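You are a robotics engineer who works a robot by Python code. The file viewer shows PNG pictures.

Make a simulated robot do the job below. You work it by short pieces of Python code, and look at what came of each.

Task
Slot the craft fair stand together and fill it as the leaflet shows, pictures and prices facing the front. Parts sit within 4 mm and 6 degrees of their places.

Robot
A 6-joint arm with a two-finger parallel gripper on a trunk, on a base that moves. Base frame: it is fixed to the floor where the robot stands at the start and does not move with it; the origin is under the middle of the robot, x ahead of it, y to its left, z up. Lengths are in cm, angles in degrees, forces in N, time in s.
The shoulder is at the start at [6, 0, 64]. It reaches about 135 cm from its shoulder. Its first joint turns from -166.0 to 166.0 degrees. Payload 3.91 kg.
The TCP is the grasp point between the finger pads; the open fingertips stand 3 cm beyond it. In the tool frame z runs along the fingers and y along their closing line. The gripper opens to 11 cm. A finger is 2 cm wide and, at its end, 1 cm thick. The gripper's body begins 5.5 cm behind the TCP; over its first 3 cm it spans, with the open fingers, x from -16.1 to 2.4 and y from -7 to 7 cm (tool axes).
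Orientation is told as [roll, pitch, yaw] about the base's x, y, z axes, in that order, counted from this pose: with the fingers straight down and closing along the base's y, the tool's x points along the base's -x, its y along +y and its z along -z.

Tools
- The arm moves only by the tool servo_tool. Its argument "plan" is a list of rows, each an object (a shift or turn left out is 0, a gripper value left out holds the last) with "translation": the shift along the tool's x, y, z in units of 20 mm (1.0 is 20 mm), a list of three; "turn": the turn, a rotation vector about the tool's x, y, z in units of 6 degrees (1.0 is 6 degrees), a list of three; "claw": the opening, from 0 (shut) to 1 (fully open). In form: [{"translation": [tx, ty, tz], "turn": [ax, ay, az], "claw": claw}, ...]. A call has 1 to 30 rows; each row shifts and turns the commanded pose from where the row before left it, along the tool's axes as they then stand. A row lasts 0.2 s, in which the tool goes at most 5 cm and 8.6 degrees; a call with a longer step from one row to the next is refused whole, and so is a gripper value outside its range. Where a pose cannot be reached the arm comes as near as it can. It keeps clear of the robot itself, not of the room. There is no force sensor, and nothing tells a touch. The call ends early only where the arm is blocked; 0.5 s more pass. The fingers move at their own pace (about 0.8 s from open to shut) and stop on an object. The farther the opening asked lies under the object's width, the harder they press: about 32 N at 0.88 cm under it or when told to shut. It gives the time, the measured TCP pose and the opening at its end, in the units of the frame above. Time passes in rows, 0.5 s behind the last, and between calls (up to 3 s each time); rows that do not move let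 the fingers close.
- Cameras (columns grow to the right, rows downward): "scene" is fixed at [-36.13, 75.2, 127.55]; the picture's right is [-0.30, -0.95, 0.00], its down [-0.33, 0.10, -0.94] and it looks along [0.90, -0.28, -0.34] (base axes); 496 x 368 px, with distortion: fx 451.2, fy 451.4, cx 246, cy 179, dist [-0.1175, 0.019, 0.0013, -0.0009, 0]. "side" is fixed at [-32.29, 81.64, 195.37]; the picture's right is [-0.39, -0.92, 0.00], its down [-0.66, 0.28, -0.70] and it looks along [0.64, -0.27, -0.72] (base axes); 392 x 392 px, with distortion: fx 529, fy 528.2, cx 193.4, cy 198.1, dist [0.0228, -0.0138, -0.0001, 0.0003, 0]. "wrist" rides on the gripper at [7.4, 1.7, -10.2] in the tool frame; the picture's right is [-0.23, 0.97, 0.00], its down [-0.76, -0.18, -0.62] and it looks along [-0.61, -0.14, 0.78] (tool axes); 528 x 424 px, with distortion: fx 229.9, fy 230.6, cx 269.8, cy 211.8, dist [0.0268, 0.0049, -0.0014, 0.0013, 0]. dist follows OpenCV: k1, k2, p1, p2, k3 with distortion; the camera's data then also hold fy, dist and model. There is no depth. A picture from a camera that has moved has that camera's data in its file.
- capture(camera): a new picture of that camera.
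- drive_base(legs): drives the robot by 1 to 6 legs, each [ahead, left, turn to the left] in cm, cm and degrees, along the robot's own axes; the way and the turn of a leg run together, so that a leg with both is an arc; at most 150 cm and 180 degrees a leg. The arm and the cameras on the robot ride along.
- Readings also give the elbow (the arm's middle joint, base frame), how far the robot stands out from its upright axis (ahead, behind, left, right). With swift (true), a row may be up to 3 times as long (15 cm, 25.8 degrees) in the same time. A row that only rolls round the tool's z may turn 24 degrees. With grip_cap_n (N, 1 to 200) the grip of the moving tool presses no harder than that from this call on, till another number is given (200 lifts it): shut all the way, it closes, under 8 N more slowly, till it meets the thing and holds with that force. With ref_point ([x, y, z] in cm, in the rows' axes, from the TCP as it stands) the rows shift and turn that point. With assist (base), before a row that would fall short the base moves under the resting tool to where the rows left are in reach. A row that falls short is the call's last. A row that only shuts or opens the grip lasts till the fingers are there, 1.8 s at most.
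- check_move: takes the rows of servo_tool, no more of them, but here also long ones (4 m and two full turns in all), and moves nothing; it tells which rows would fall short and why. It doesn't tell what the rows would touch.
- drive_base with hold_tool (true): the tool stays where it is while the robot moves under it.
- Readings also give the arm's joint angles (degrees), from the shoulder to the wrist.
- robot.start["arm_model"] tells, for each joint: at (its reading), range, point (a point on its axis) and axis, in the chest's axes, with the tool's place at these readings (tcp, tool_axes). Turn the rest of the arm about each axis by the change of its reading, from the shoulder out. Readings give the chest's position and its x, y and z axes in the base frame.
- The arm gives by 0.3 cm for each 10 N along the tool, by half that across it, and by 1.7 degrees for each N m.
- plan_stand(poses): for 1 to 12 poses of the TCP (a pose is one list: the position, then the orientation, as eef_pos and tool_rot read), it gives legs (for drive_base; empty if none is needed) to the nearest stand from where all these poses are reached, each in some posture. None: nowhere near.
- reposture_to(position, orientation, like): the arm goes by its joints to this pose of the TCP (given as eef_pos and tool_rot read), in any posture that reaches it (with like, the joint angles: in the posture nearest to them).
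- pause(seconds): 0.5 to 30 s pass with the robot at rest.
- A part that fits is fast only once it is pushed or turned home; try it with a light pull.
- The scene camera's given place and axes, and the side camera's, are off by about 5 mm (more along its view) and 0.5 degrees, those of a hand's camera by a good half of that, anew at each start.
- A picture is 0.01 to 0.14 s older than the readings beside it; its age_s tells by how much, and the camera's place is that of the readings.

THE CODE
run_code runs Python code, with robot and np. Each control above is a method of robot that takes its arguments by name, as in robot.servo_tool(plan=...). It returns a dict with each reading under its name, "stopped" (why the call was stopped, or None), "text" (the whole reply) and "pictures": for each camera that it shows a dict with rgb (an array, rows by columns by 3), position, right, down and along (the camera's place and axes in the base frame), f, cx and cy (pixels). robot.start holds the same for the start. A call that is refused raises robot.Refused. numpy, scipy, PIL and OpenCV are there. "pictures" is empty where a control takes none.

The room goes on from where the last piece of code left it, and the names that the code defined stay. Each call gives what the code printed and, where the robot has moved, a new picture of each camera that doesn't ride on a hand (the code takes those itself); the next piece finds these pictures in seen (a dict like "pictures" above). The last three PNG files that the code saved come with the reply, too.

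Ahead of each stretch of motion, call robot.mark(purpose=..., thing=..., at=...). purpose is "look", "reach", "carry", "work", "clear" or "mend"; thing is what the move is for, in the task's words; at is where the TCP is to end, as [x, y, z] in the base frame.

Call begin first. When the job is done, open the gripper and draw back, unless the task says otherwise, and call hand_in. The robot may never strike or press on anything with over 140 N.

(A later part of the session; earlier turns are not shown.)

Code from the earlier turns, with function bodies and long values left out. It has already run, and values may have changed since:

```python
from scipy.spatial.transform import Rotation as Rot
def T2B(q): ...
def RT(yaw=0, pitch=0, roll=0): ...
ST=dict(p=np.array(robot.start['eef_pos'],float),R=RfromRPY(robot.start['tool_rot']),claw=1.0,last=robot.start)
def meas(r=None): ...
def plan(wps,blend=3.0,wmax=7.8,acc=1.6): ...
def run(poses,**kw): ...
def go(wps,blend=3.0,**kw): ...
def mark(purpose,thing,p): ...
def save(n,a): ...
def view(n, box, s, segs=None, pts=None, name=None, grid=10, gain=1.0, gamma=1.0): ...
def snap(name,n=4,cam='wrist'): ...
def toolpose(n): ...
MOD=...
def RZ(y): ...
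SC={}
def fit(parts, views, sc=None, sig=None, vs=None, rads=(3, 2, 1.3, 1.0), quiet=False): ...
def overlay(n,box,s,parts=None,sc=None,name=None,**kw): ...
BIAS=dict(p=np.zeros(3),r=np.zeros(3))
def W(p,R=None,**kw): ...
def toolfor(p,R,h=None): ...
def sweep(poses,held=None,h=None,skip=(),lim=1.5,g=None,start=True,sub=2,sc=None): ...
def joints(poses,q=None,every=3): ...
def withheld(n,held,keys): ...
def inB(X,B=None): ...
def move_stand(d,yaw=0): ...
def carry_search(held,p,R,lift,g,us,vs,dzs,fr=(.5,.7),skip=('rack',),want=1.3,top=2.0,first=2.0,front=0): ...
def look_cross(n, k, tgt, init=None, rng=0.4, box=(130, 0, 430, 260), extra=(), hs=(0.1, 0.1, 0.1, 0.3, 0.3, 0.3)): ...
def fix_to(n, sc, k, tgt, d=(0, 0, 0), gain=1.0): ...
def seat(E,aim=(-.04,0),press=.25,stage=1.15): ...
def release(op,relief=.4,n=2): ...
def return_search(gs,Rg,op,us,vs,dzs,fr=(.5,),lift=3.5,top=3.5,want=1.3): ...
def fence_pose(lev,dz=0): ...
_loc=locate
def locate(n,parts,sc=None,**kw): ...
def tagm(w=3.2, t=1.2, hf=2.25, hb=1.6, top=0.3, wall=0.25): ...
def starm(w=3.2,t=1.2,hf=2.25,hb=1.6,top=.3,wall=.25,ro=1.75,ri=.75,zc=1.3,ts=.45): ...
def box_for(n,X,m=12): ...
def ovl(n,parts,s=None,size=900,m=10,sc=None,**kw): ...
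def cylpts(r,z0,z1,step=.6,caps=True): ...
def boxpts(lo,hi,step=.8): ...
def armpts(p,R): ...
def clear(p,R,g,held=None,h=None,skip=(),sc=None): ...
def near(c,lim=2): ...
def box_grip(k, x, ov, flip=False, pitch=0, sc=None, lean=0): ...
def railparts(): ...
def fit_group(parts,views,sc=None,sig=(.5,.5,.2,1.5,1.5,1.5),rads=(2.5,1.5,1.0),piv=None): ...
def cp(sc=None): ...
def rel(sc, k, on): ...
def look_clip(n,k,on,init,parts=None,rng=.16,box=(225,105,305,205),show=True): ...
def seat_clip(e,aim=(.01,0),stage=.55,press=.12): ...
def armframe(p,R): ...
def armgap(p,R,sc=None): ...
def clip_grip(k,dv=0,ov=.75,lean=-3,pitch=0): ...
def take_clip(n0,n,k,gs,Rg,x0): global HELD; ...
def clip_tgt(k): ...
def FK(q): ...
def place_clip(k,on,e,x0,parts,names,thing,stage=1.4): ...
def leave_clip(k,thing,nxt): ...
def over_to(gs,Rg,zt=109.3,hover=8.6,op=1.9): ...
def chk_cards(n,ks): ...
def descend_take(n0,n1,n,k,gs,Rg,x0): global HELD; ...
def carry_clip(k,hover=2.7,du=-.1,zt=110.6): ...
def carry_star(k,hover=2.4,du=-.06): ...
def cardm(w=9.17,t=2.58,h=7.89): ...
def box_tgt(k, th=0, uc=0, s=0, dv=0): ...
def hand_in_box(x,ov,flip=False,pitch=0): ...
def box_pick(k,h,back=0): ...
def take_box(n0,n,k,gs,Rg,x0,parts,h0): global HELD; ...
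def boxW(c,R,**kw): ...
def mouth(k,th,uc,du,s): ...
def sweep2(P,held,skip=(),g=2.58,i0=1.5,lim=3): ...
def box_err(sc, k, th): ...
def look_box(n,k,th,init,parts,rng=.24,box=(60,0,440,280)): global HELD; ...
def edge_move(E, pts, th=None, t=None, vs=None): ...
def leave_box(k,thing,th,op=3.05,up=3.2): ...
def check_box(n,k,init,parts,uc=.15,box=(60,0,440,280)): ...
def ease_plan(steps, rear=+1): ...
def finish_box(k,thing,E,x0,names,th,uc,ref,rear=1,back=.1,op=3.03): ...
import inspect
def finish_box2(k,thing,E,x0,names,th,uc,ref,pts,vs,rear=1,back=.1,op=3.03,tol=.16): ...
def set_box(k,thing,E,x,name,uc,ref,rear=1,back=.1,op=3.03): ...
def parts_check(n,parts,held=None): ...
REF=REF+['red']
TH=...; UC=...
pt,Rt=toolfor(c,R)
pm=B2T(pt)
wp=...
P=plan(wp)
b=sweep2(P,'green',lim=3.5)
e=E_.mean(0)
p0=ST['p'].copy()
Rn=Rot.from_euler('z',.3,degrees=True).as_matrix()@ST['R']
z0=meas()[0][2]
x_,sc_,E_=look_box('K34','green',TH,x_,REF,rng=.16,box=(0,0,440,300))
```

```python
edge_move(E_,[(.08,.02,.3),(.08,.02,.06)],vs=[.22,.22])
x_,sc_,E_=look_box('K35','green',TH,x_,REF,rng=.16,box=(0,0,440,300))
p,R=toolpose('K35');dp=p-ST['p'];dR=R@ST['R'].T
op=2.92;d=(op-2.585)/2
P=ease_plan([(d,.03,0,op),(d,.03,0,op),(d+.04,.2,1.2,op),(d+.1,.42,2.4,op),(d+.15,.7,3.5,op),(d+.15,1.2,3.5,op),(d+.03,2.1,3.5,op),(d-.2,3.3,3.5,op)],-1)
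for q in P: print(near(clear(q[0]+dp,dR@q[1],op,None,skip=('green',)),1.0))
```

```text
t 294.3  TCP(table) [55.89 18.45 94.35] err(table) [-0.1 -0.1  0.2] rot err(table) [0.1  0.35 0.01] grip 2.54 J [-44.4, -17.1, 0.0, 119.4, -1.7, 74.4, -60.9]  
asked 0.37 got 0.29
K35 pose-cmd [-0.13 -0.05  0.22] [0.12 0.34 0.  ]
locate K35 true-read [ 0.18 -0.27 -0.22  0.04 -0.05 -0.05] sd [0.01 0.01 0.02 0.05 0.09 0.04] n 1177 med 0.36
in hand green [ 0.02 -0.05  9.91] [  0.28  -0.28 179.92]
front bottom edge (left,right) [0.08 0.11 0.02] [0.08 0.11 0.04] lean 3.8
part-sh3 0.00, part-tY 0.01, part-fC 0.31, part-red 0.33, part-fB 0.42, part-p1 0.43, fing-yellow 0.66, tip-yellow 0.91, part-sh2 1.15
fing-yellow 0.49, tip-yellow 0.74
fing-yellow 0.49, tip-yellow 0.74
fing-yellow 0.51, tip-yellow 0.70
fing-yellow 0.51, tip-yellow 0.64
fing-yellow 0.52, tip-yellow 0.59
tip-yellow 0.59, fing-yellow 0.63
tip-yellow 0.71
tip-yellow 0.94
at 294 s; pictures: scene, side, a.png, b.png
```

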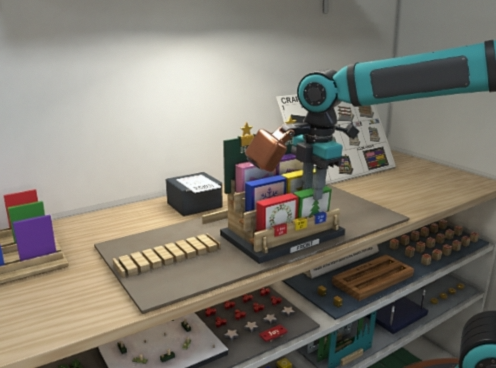

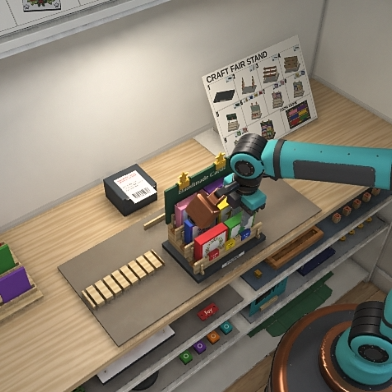

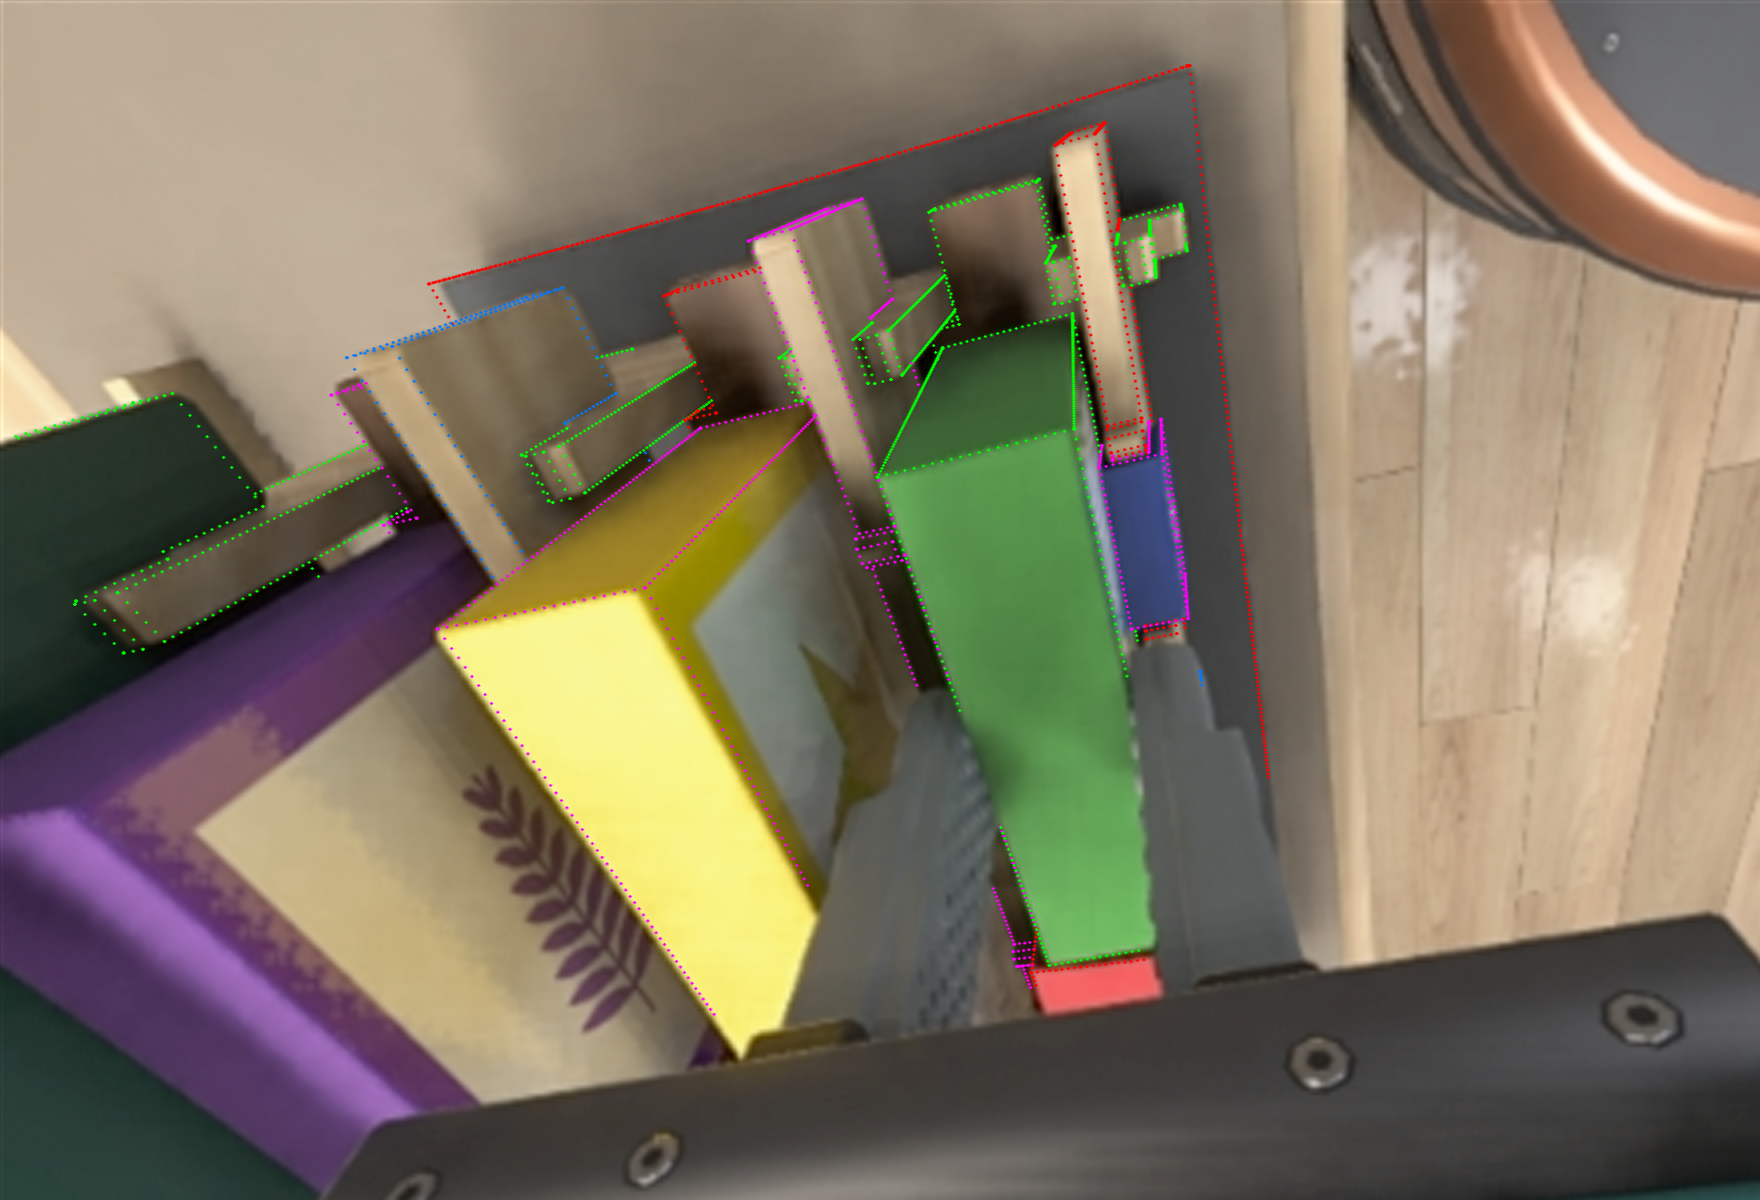

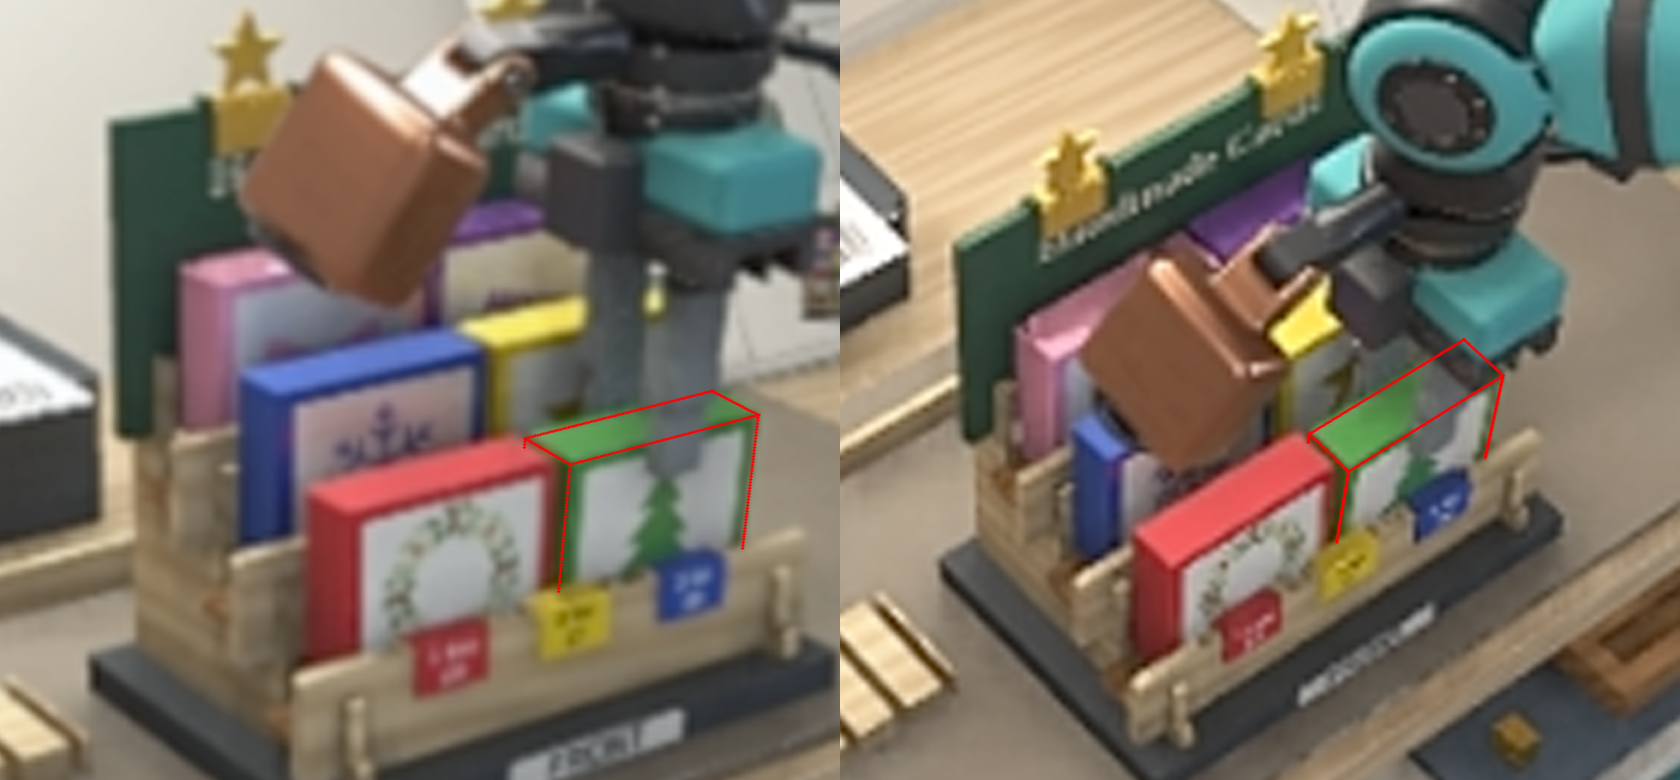

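```python
mark('clear','green card box',P[-1][0]);run(P)
x_=check_box('K36','green',x_,REF,uc=.08,box=(0,0,440,300));print(box_err(SC,'green',0))
for n in ('K36',):
    sc={k:list(v) for k,v in SC.items()}
    for k in ('purple','yellow'):
        fit([k],[n],sc=sc,sig={k:[.15,.15,.03,.3,.2,1.]},rads=(3,2,1.5,1),quiet=True);E,t=box_err(sc,k,0);print(n,k,E[:,0],E[0,1].round(2),round(t,2))
```

```text
t 296.3  TCP(table) [55.45 18.15 97.43] err(table) [-0.16 -0.39  0.1 ] rot err(table) [0.11 0.05 0.01] grip 2.93 J [-45.4, -18.9, 0.0, 117.5, -3.6, 74.9, -59.6]  
K36 pose-cmd [-0.17 -0.28  0.15] [ 0.14  0.1  -0.02]
locate K36 true-read [ 0.18 -0.18 -0.04  0.08 -0.14 -0.02] sd [0.02 0.01 0.02 0.05 0.08 0.04] n 1467 med 0.31
green [56.62 18.23 84.22] [ -0.63  -0.11 -90.35] d [-0.11 -0.1   0.07 -0.63 -0.1  -0.29] sd [0.02 0.03 0.04 0.23 0.15 0.23] {'K36': (206, 0.27), 'S_': (163, 0.31), 'D_': (144, 0.49)}
centre error [-0.02  0.11  0.07] rot [-0.1   0.63 -0.29]
(array([[ 0.01,  0.11,  0.08],
       [-0.04,  0.11,  0.09]]), np.float64(-0.6342791193510731))
K36 purple [0.3  0.39] -0.03 -0.16
K36 yellow [0.12 0.18] 0.01 -0.17
at 296 s; pictures: scene, side, a.png, b.png
```

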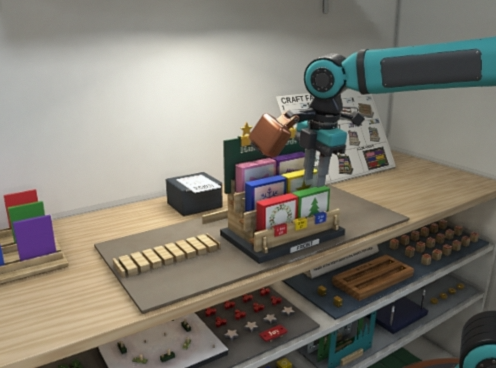

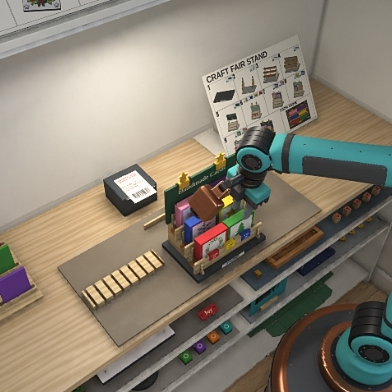

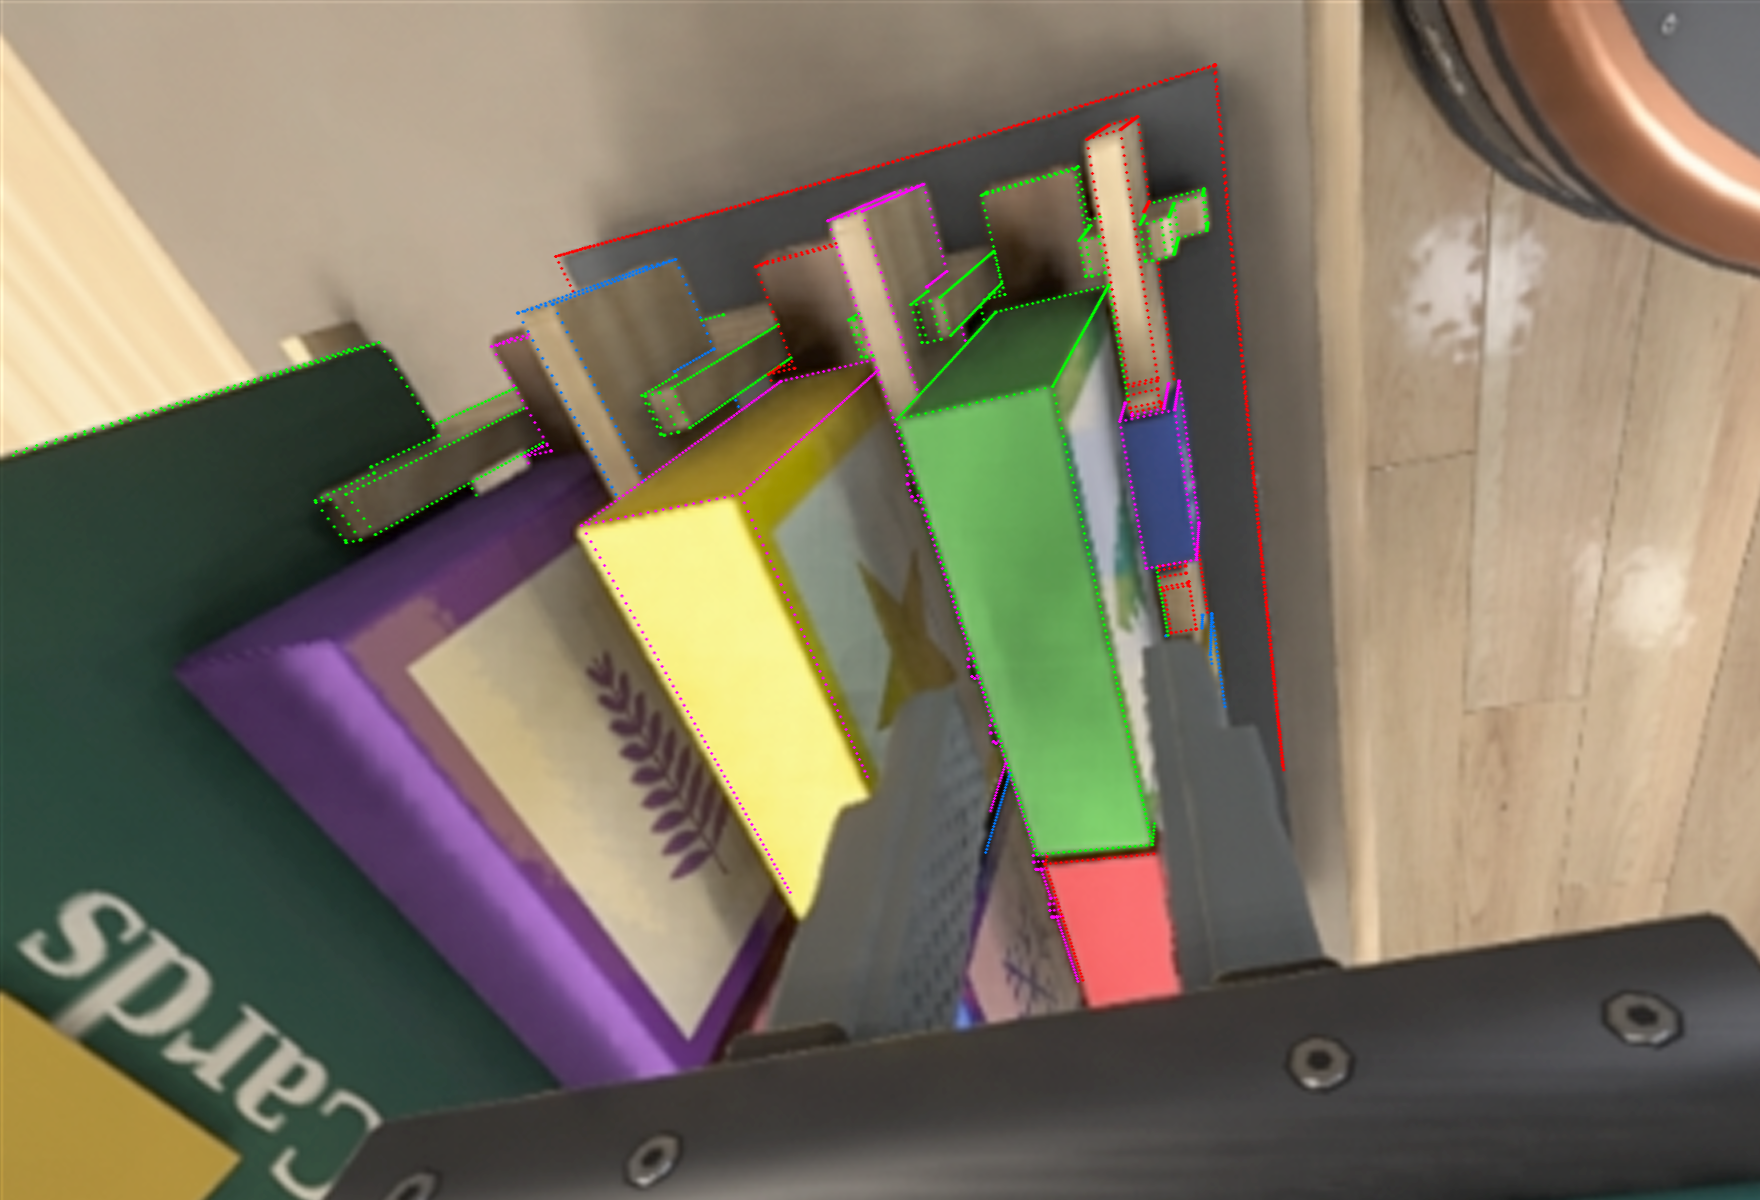

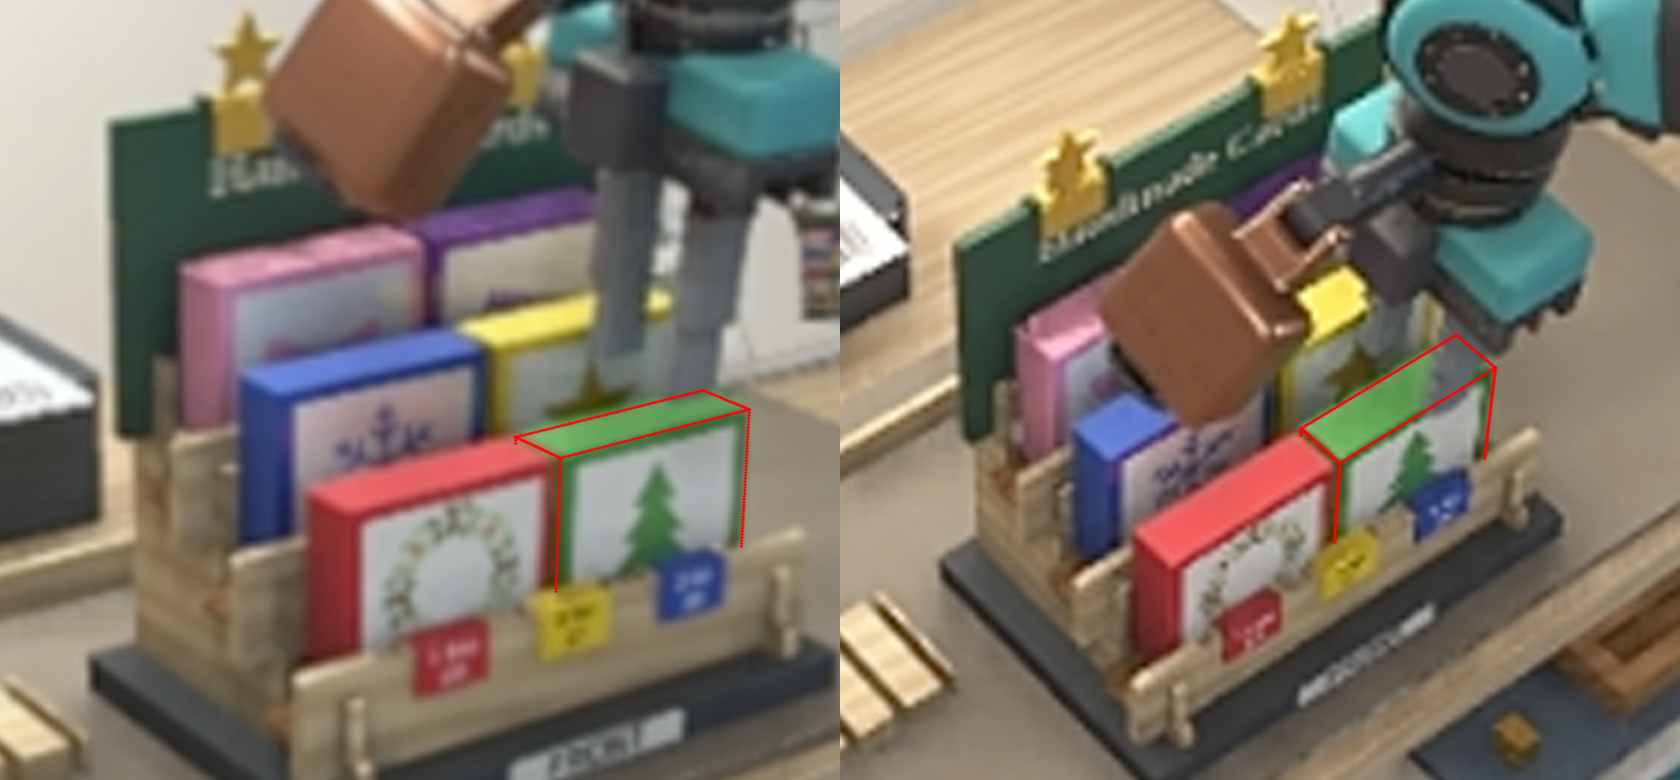

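```python
SC['green'][1:]=box_tgt('green',0,.03,0,.11)
ims=[]
for n,box,held in [('K33',(140,235,205,280),'green'),('K30',(395,205,460,250),None),('K19',(310,150,400,212),None)]:
    sc=withheld(n,held,[q for q in SC if q!=held]) if held else {k:list(v) for k,v in SC.items()}
    s=910/(box[2]-box[0])
    segs=[]
    for k,u,col in [('pink',0.04,(0,255,0)),('purple',.0,(0,255,255)),('purple',.2,(255,255,0)),('purple',.4,(255,0,0))]:
        p,R=box_tgt(k,0,u)
        for y in (-1.2925,1.2925): segs.append((p+R@[-4.575,y,7.89],p+R@[4.575,y,7.89],col))
    ims.append(np.hstack([view(n,box,s,grid=0,gamma=.6)[:620,:900],view(n,box,s,segs=segs,grid=0,gamma=.6)[:620,:900]]))
save('a.png',np.vstack(ims[:2]));save('b.png',ims[2])
```

```text
at 296 s; pictures: a.png, b.png
```

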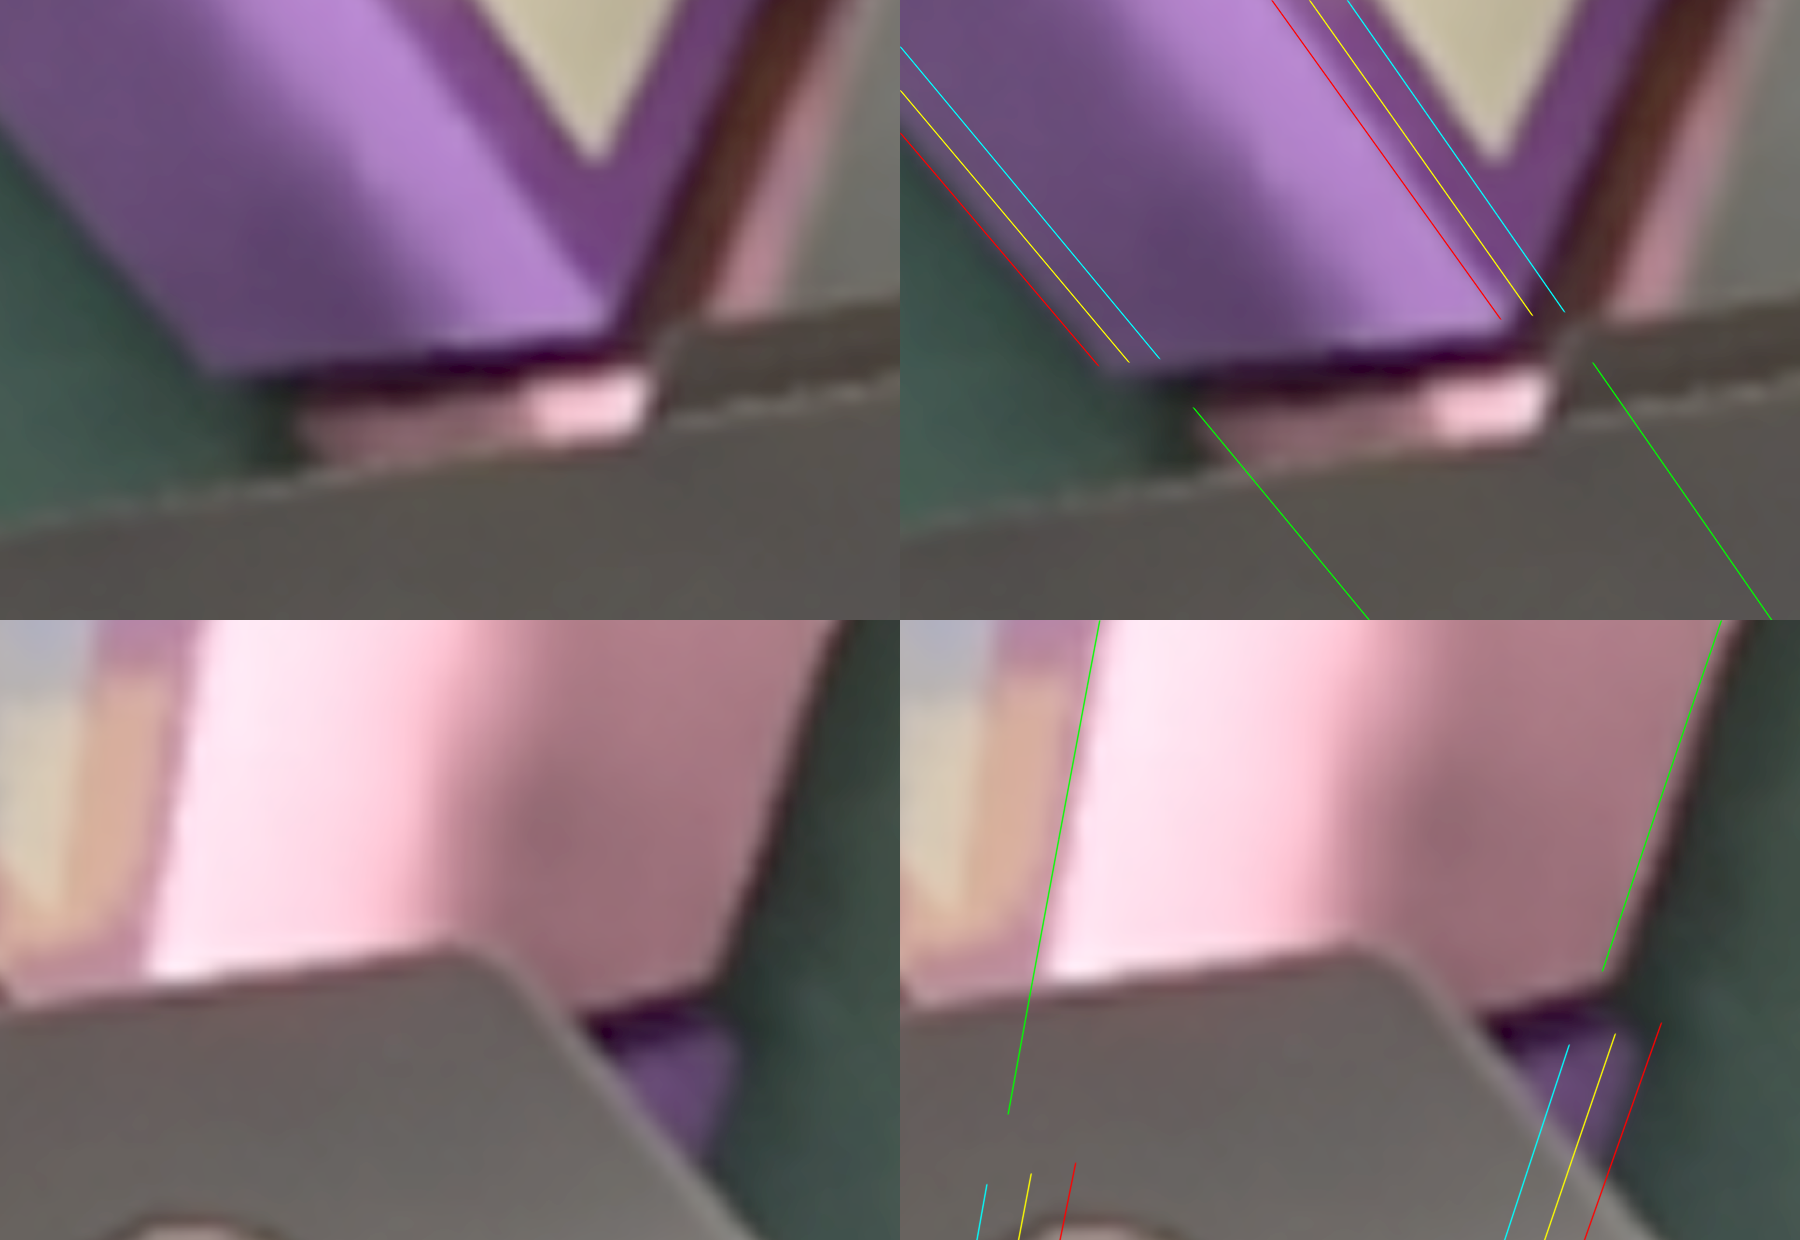

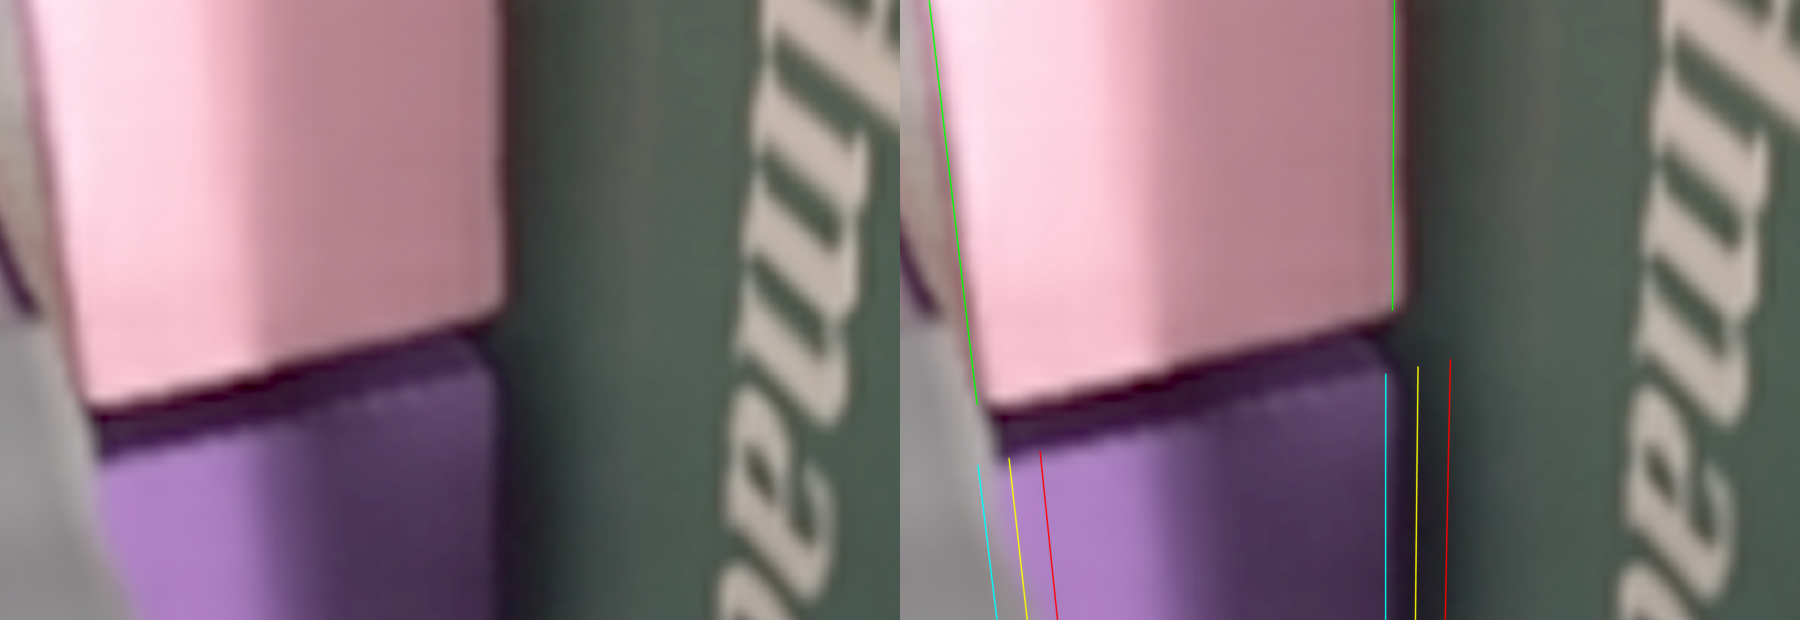

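```python
for m in ['base','side','shelf','fence','sign','card']:
    print(m)
    for P_ in MOD[m].P:
        d={k:v for k,v in vars(P_).items() if k in('poly','V','pts','t0','t1','lo','hi')}
        print('  ',{k:(np.round(v,2).tolist()) for k,v in d.items()}, list(vars(P_).keys()) if m=='card' else '')
for k in SC: print(k,inB(SC[k][1]).round(2),end='; ')
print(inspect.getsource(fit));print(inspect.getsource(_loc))
```

```text
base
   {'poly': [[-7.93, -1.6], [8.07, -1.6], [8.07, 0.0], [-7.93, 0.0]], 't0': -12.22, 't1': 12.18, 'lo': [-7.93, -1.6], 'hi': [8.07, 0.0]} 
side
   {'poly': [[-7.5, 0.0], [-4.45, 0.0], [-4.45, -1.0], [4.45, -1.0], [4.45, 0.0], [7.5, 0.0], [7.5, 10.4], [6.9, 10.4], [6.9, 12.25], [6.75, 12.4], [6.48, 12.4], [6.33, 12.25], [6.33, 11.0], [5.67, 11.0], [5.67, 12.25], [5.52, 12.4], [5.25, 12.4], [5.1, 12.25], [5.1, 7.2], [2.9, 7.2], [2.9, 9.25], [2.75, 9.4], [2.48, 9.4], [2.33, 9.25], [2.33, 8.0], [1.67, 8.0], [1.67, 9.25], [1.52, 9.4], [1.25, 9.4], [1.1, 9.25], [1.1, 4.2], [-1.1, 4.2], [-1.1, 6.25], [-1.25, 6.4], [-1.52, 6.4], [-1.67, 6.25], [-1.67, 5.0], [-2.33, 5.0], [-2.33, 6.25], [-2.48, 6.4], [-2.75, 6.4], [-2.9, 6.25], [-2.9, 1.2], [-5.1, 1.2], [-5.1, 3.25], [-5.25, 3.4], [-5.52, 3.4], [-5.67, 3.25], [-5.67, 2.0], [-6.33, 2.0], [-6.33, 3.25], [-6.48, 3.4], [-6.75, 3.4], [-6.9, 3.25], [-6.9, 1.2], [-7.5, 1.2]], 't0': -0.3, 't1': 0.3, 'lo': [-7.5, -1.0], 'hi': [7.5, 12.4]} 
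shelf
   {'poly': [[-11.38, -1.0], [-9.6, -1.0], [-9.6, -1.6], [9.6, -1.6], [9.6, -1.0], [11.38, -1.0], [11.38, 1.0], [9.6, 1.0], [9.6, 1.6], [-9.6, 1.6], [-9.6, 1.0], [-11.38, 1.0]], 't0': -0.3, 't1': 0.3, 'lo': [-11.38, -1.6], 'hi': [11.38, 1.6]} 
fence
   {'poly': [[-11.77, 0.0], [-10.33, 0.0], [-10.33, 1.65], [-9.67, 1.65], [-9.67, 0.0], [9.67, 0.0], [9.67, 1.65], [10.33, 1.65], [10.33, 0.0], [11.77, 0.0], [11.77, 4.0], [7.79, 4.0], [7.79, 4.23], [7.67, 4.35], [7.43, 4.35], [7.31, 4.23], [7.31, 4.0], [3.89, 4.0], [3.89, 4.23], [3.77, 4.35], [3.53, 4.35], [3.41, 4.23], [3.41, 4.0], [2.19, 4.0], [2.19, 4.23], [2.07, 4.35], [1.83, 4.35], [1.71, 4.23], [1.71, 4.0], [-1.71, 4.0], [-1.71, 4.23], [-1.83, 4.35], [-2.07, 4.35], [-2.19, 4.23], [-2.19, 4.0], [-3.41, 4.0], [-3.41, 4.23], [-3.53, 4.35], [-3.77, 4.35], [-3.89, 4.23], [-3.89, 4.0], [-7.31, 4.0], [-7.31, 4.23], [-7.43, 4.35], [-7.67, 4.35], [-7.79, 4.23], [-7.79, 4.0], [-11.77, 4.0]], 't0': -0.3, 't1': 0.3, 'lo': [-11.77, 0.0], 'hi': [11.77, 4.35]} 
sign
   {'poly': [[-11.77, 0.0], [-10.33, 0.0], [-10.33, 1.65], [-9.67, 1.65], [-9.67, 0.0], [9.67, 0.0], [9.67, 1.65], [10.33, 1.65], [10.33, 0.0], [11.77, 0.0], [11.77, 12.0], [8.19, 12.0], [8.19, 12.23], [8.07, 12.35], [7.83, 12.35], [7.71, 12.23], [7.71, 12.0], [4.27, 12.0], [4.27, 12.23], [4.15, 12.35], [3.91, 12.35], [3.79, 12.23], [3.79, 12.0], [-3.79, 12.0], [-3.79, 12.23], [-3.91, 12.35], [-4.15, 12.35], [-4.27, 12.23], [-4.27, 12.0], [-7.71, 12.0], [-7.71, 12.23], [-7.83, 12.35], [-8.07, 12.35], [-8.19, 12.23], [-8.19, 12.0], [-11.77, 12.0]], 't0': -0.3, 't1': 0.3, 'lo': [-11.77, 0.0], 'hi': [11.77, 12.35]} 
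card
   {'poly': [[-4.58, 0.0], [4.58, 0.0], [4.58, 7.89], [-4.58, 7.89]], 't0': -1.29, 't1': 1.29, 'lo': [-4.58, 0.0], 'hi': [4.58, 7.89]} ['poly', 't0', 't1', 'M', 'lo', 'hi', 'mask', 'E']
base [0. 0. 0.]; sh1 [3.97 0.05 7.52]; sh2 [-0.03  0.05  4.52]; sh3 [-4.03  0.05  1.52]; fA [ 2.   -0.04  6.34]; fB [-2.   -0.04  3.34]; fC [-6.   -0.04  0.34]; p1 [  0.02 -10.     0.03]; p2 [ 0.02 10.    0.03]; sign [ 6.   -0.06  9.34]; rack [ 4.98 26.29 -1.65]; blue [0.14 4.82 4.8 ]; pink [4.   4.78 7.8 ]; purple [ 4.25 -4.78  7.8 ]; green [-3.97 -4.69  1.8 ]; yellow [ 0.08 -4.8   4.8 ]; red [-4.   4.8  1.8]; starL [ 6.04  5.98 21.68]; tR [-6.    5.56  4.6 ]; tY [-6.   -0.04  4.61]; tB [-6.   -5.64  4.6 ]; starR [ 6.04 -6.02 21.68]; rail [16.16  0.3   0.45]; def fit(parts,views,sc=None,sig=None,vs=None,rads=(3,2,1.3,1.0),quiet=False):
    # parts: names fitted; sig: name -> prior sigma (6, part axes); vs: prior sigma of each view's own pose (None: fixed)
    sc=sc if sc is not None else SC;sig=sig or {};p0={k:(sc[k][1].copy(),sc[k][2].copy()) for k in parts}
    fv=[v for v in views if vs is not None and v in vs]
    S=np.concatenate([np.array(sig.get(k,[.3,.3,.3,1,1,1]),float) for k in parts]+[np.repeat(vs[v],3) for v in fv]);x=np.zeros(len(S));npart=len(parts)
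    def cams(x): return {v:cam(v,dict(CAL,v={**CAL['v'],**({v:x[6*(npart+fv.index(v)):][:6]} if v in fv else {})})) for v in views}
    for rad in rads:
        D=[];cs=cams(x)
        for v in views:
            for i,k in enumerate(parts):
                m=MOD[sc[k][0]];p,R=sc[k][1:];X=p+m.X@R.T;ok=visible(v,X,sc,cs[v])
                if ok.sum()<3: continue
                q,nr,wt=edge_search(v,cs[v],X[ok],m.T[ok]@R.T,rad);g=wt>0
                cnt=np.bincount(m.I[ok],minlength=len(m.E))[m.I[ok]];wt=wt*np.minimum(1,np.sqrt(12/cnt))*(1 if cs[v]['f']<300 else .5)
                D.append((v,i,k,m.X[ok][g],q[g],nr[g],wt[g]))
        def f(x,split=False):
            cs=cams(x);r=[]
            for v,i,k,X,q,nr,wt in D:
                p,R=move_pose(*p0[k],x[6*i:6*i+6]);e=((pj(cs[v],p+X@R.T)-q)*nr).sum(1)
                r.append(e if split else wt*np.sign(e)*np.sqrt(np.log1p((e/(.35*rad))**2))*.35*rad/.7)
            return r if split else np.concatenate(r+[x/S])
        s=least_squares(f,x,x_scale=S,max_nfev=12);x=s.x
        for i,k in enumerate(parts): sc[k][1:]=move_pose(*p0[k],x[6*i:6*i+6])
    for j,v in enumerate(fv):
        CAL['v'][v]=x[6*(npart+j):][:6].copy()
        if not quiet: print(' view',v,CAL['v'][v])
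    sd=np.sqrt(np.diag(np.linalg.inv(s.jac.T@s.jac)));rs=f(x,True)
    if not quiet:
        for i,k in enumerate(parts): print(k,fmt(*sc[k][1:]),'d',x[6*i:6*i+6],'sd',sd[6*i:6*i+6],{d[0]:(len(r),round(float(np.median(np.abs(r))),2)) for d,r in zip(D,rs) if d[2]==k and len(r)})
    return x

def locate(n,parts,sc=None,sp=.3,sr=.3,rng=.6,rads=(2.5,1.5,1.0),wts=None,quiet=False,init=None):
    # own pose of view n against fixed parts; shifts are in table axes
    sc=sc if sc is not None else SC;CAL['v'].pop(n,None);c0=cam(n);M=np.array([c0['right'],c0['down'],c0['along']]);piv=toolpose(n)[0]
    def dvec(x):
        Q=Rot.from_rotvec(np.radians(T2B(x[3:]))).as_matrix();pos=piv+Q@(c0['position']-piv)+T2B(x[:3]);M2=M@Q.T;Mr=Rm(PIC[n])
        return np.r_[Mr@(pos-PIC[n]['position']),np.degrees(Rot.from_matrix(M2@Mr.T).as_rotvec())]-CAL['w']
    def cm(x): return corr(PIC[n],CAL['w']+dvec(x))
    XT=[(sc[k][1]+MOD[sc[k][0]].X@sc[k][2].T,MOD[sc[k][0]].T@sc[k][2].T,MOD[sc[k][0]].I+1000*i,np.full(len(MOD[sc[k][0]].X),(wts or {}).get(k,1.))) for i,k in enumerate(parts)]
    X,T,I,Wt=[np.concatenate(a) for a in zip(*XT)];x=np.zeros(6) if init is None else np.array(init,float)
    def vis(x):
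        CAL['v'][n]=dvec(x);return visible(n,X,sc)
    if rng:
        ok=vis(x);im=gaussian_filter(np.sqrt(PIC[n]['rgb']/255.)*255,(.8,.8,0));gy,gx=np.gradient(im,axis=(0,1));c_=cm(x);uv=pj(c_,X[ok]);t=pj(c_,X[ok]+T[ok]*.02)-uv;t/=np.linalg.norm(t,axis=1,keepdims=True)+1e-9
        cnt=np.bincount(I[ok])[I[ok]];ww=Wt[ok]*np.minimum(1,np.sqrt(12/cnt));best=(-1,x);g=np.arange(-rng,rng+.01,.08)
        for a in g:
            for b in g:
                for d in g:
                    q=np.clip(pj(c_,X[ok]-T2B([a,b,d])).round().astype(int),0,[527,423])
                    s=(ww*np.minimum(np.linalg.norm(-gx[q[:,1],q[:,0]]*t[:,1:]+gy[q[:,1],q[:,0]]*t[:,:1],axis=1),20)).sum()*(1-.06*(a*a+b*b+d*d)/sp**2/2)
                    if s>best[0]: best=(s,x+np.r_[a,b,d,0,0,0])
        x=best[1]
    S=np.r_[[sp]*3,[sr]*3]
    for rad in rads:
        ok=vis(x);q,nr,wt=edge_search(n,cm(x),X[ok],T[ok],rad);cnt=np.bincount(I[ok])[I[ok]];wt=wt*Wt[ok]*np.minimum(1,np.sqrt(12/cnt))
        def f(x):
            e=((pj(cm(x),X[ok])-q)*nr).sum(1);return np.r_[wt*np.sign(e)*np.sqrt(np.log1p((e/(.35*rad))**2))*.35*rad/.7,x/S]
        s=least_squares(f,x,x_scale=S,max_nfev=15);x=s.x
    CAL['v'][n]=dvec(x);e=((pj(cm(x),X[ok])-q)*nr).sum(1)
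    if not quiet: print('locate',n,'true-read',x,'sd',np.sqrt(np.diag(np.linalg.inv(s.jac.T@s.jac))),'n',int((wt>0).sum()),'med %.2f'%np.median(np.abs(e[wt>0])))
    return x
at 296 s; pictures: none, as the robot has not moved
```

```python
WOOD=['base','p1','p2','sh1','sh2','sh3','fA','fB','fC','tR','tY','tB','sign']
def scene_for(n):
    gone={'K22':['red','green'],'K24':['red','green'],'K19':['yellow','red','green'],'K17':['yellow','red','green'],'K30':['green'],'K27':['green']}.get(n,[])
    held={'K22':'yellow','K17':'blue','K27':'red','K33':'green','K34':'green','K35':'green'}.get(n)
    keys=[q for q in SC if q not in gone and q!=held]
    sc=withheld(n,held,keys) if held else {k:SC[k] for k in keys}
    sc={k:list(v) for k,v in sc.items()}
    if n in('K22','K19','K17'): sc['purple'][1:]=box_tgt('purple',0,.03,0,.02)
    return sc
XI={'K22':[.1,-.21,-.01,.09,-.19,.09],'K24':[.12,-.09,.02,.02,-.22,.16],'K33':[.13,-.16,-.05,.01,-.16,.01],'K36':[.18,-.18,-.04,.08,-.14,-.02],'K34':[.27,-.15,-.08,.07,.01,-.04]}
for n,x0 in XI.items():
    sc=scene_for(n);locate(n,WOOD,sc,init=x0,rng=0,sr=.25)
    for k in ('purple','yellow'):
        if n=='K22' and k=='yellow': continue
        for sz in (.005,.15):
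            s2={q:list(v) for q,v in sc.items()};fit([k],[n],sc=s2,sig={k:[.15,.2,sz,.02,.02,1.]},rads=(2.5,1.5,1),quiet=True);E,t=box_err(s2,k,0)
            print('   ',k,sz,'u(left,right)',E[:,0],'v %.2f z %.2f'%(E[0,1],E[0,2]),end='')
        print()
```

```text
locate K22 true-read [ 0.09 -0.22 -0.01  0.12 -0.28  0.11] sd [0.02 0.01 0.01 0.04 0.08 0.03] n 1787 med 0.32
    purple 0.005 u(left,right) [0.06 0.07] v 0.01 z -0.00    purple 0.15 u(left,right) [0.07 0.08] v 0.02 z -0.02
locate K24 true-read [ 0.12 -0.1   0.02  0.07 -0.21  0.18] sd [0.02 0.01 0.01 0.04 0.09 0.03] n 1736 med 0.35
    purple 0.005 u(left,right) [0.27 0.34] v -0.01 z -0.00    purple 0.15 u(left,right) [0.3  0.36] v -0.00 z -0.04
    yellow 0.005 u(left,right) [0.09 0.12] v 0.02 z 0.00    yellow 0.15 u(left,right) [0.07 0.09] v -0.01 z 0.15
locate K33 true-read [ 0.11 -0.14  0.01 -0.02 -0.25 -0.1 ] sd [0.03 0.02 0.02 0.06 0.13 0.06] n 1206 med 0.36
    purple 0.005 u(left,right) [0.39 0.44] v 0.00 z 0.00    purple 0.15 u(left,right) [0.25 0.27] v -0.03 z 0.16
    yellow 0.005 u(left,right) [0.21 0.17] v 0.05 z 0.00    yellow 0.15 u(left,right) [0.14 0.12] v 0.02 z 0.10
locate K36 true-read [ 0.18 -0.16 -0.01  0.06 -0.14 -0.11] sd [0.02 0.01 0.02 0.06 0.08 0.05] n 1327 med 0.34
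    purple 0.005 u(left,right) [0.39 0.51] v 0.01 z 0.00    purple 0.15 u(left,right) [0.29 0.31] v -0.03 z 0.13
    yellow 0.005 u(left,right) [0.16 0.24] v 0.03 z 0.00    yellow 0.15 u(left,right) [0.12 0.14] v 0.01 z 0.13
locate K34 true-read [ 0.23 -0.14  0.02  0.06 -0.16 -0.07] sd [0.02 0.01 0.01 0.06 0.1  0.05] n 1070 med 0.35
    purple 0.005 u(left,right) [0.4 0.3] v 0.02 z 0.00    purple 0.15 u(left,right) [0.31 0.25] v -0.01 z 0.06
    yellow 0.005 u(left,right) [0.22 0.22] v 0.05 z 0.00    yellow 0.15 u(left,right) [0.14 0.16] v 0.02 z 0.09
at 296 s; pictures: none, as the robot has not moved
```

```python
BIAS['p']=T2B([0,-.3,0])
wp=[dict(p=ST['p']+T2B([-.2,0,4.5]),v=3,b=2),
    W(T2B([56.2,17.2,110.5]),RT(90),claw=.8,b=3),
    W(T2B([66,16,112.5]),RT(90),claw=1.)]
P=plan(wp);b=sweep(P,lim=3.5,sub=3);joints(P)
if min(v[0] for v in b.values())>1.3:
    mark('look','purple card box',P[-1][0]);run(P)
    snap('K37');x_=locate('K37',WOOD,init=[.15,-.15,0,0,-.15,0],rng=.4,sr=.25)
    overlay('K37',(130,20,420,270),5,parts=WOOD+['purple','pink','blue','yellow','red','green','starL','starR'],name='a.png',grid=0,gamma=.7)
```

```text
8 rows; nearest: tip-yellow 1.01@0.333333, tip-starR 1.23@5.33333, tip-green 2.73@0.333333, fing-yellow 3.08@0.333333
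J min [-46. -19.   0.  92.  -4.  75. -69.] max [-36.  -7.   0. 118.  -0.  95. -59.] step [3. 3. 0. 5. 2. 6. 2.] end [-36.  -7.   0.  92.  -0.  95. -69.]
at 296 s; pictures: none, as the robot has not moved
```

```python
wp=[dict(p=ST['p']+T2B([-.3,0,4.5]),v=3,b=2),
    W(T2B([55.4,17.2,112.2]),RT(90),claw=.7,b=3),
    W(T2B([66,16,112.8]),RT(90),claw=1.)]
P=plan(wp);b=sweep(P,lim=3.5,sub=3)
if min(v[0] for k,v in b.items() if v[1]>.5)>1.8:
    mark('look','purple card box',P[-1][0]);run(P)
    snap('K37');x_=locate('K37',WOOD,init=[.15,-.15,0,0,-.15,0],rng=.4,sr=.25)
    overlay('K37',(130,20,420,270),5,parts=WOOD+['purple','pink','blue','yellow','red','green','starL','starR'],name='a.png',grid=0,gamma=.7)
```

```text
8 rows; nearest: tip-yellow 1.03@0.333333, tip-starR 2.41@5.66667, tip-green 2.78@0.333333, fing-yellow 3.13@0.333333
t 298.4  TCP(table) [ 65.87  16.   112.84] err(table) [-0.13 -0.3   0.04] rot err(table) [ 0.2   0.25 -0.25] grip 11.01 J [-36.0, -7.5, 0.0, 91.6, 0.2, 95.9, -69.5]  
K37 pose-cmd [-0.13 -0.26  0.11] [ 0.17  0.3  -0.15]
locate K37 true-read [0.23 0.03 0.02 0.06 0.07 0.6 ] sd [0.03 0.05 0.06 0.1  0.07 0.06] n 1617 med 0.47
at 298 s; pictures: scene, side, a.png
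```

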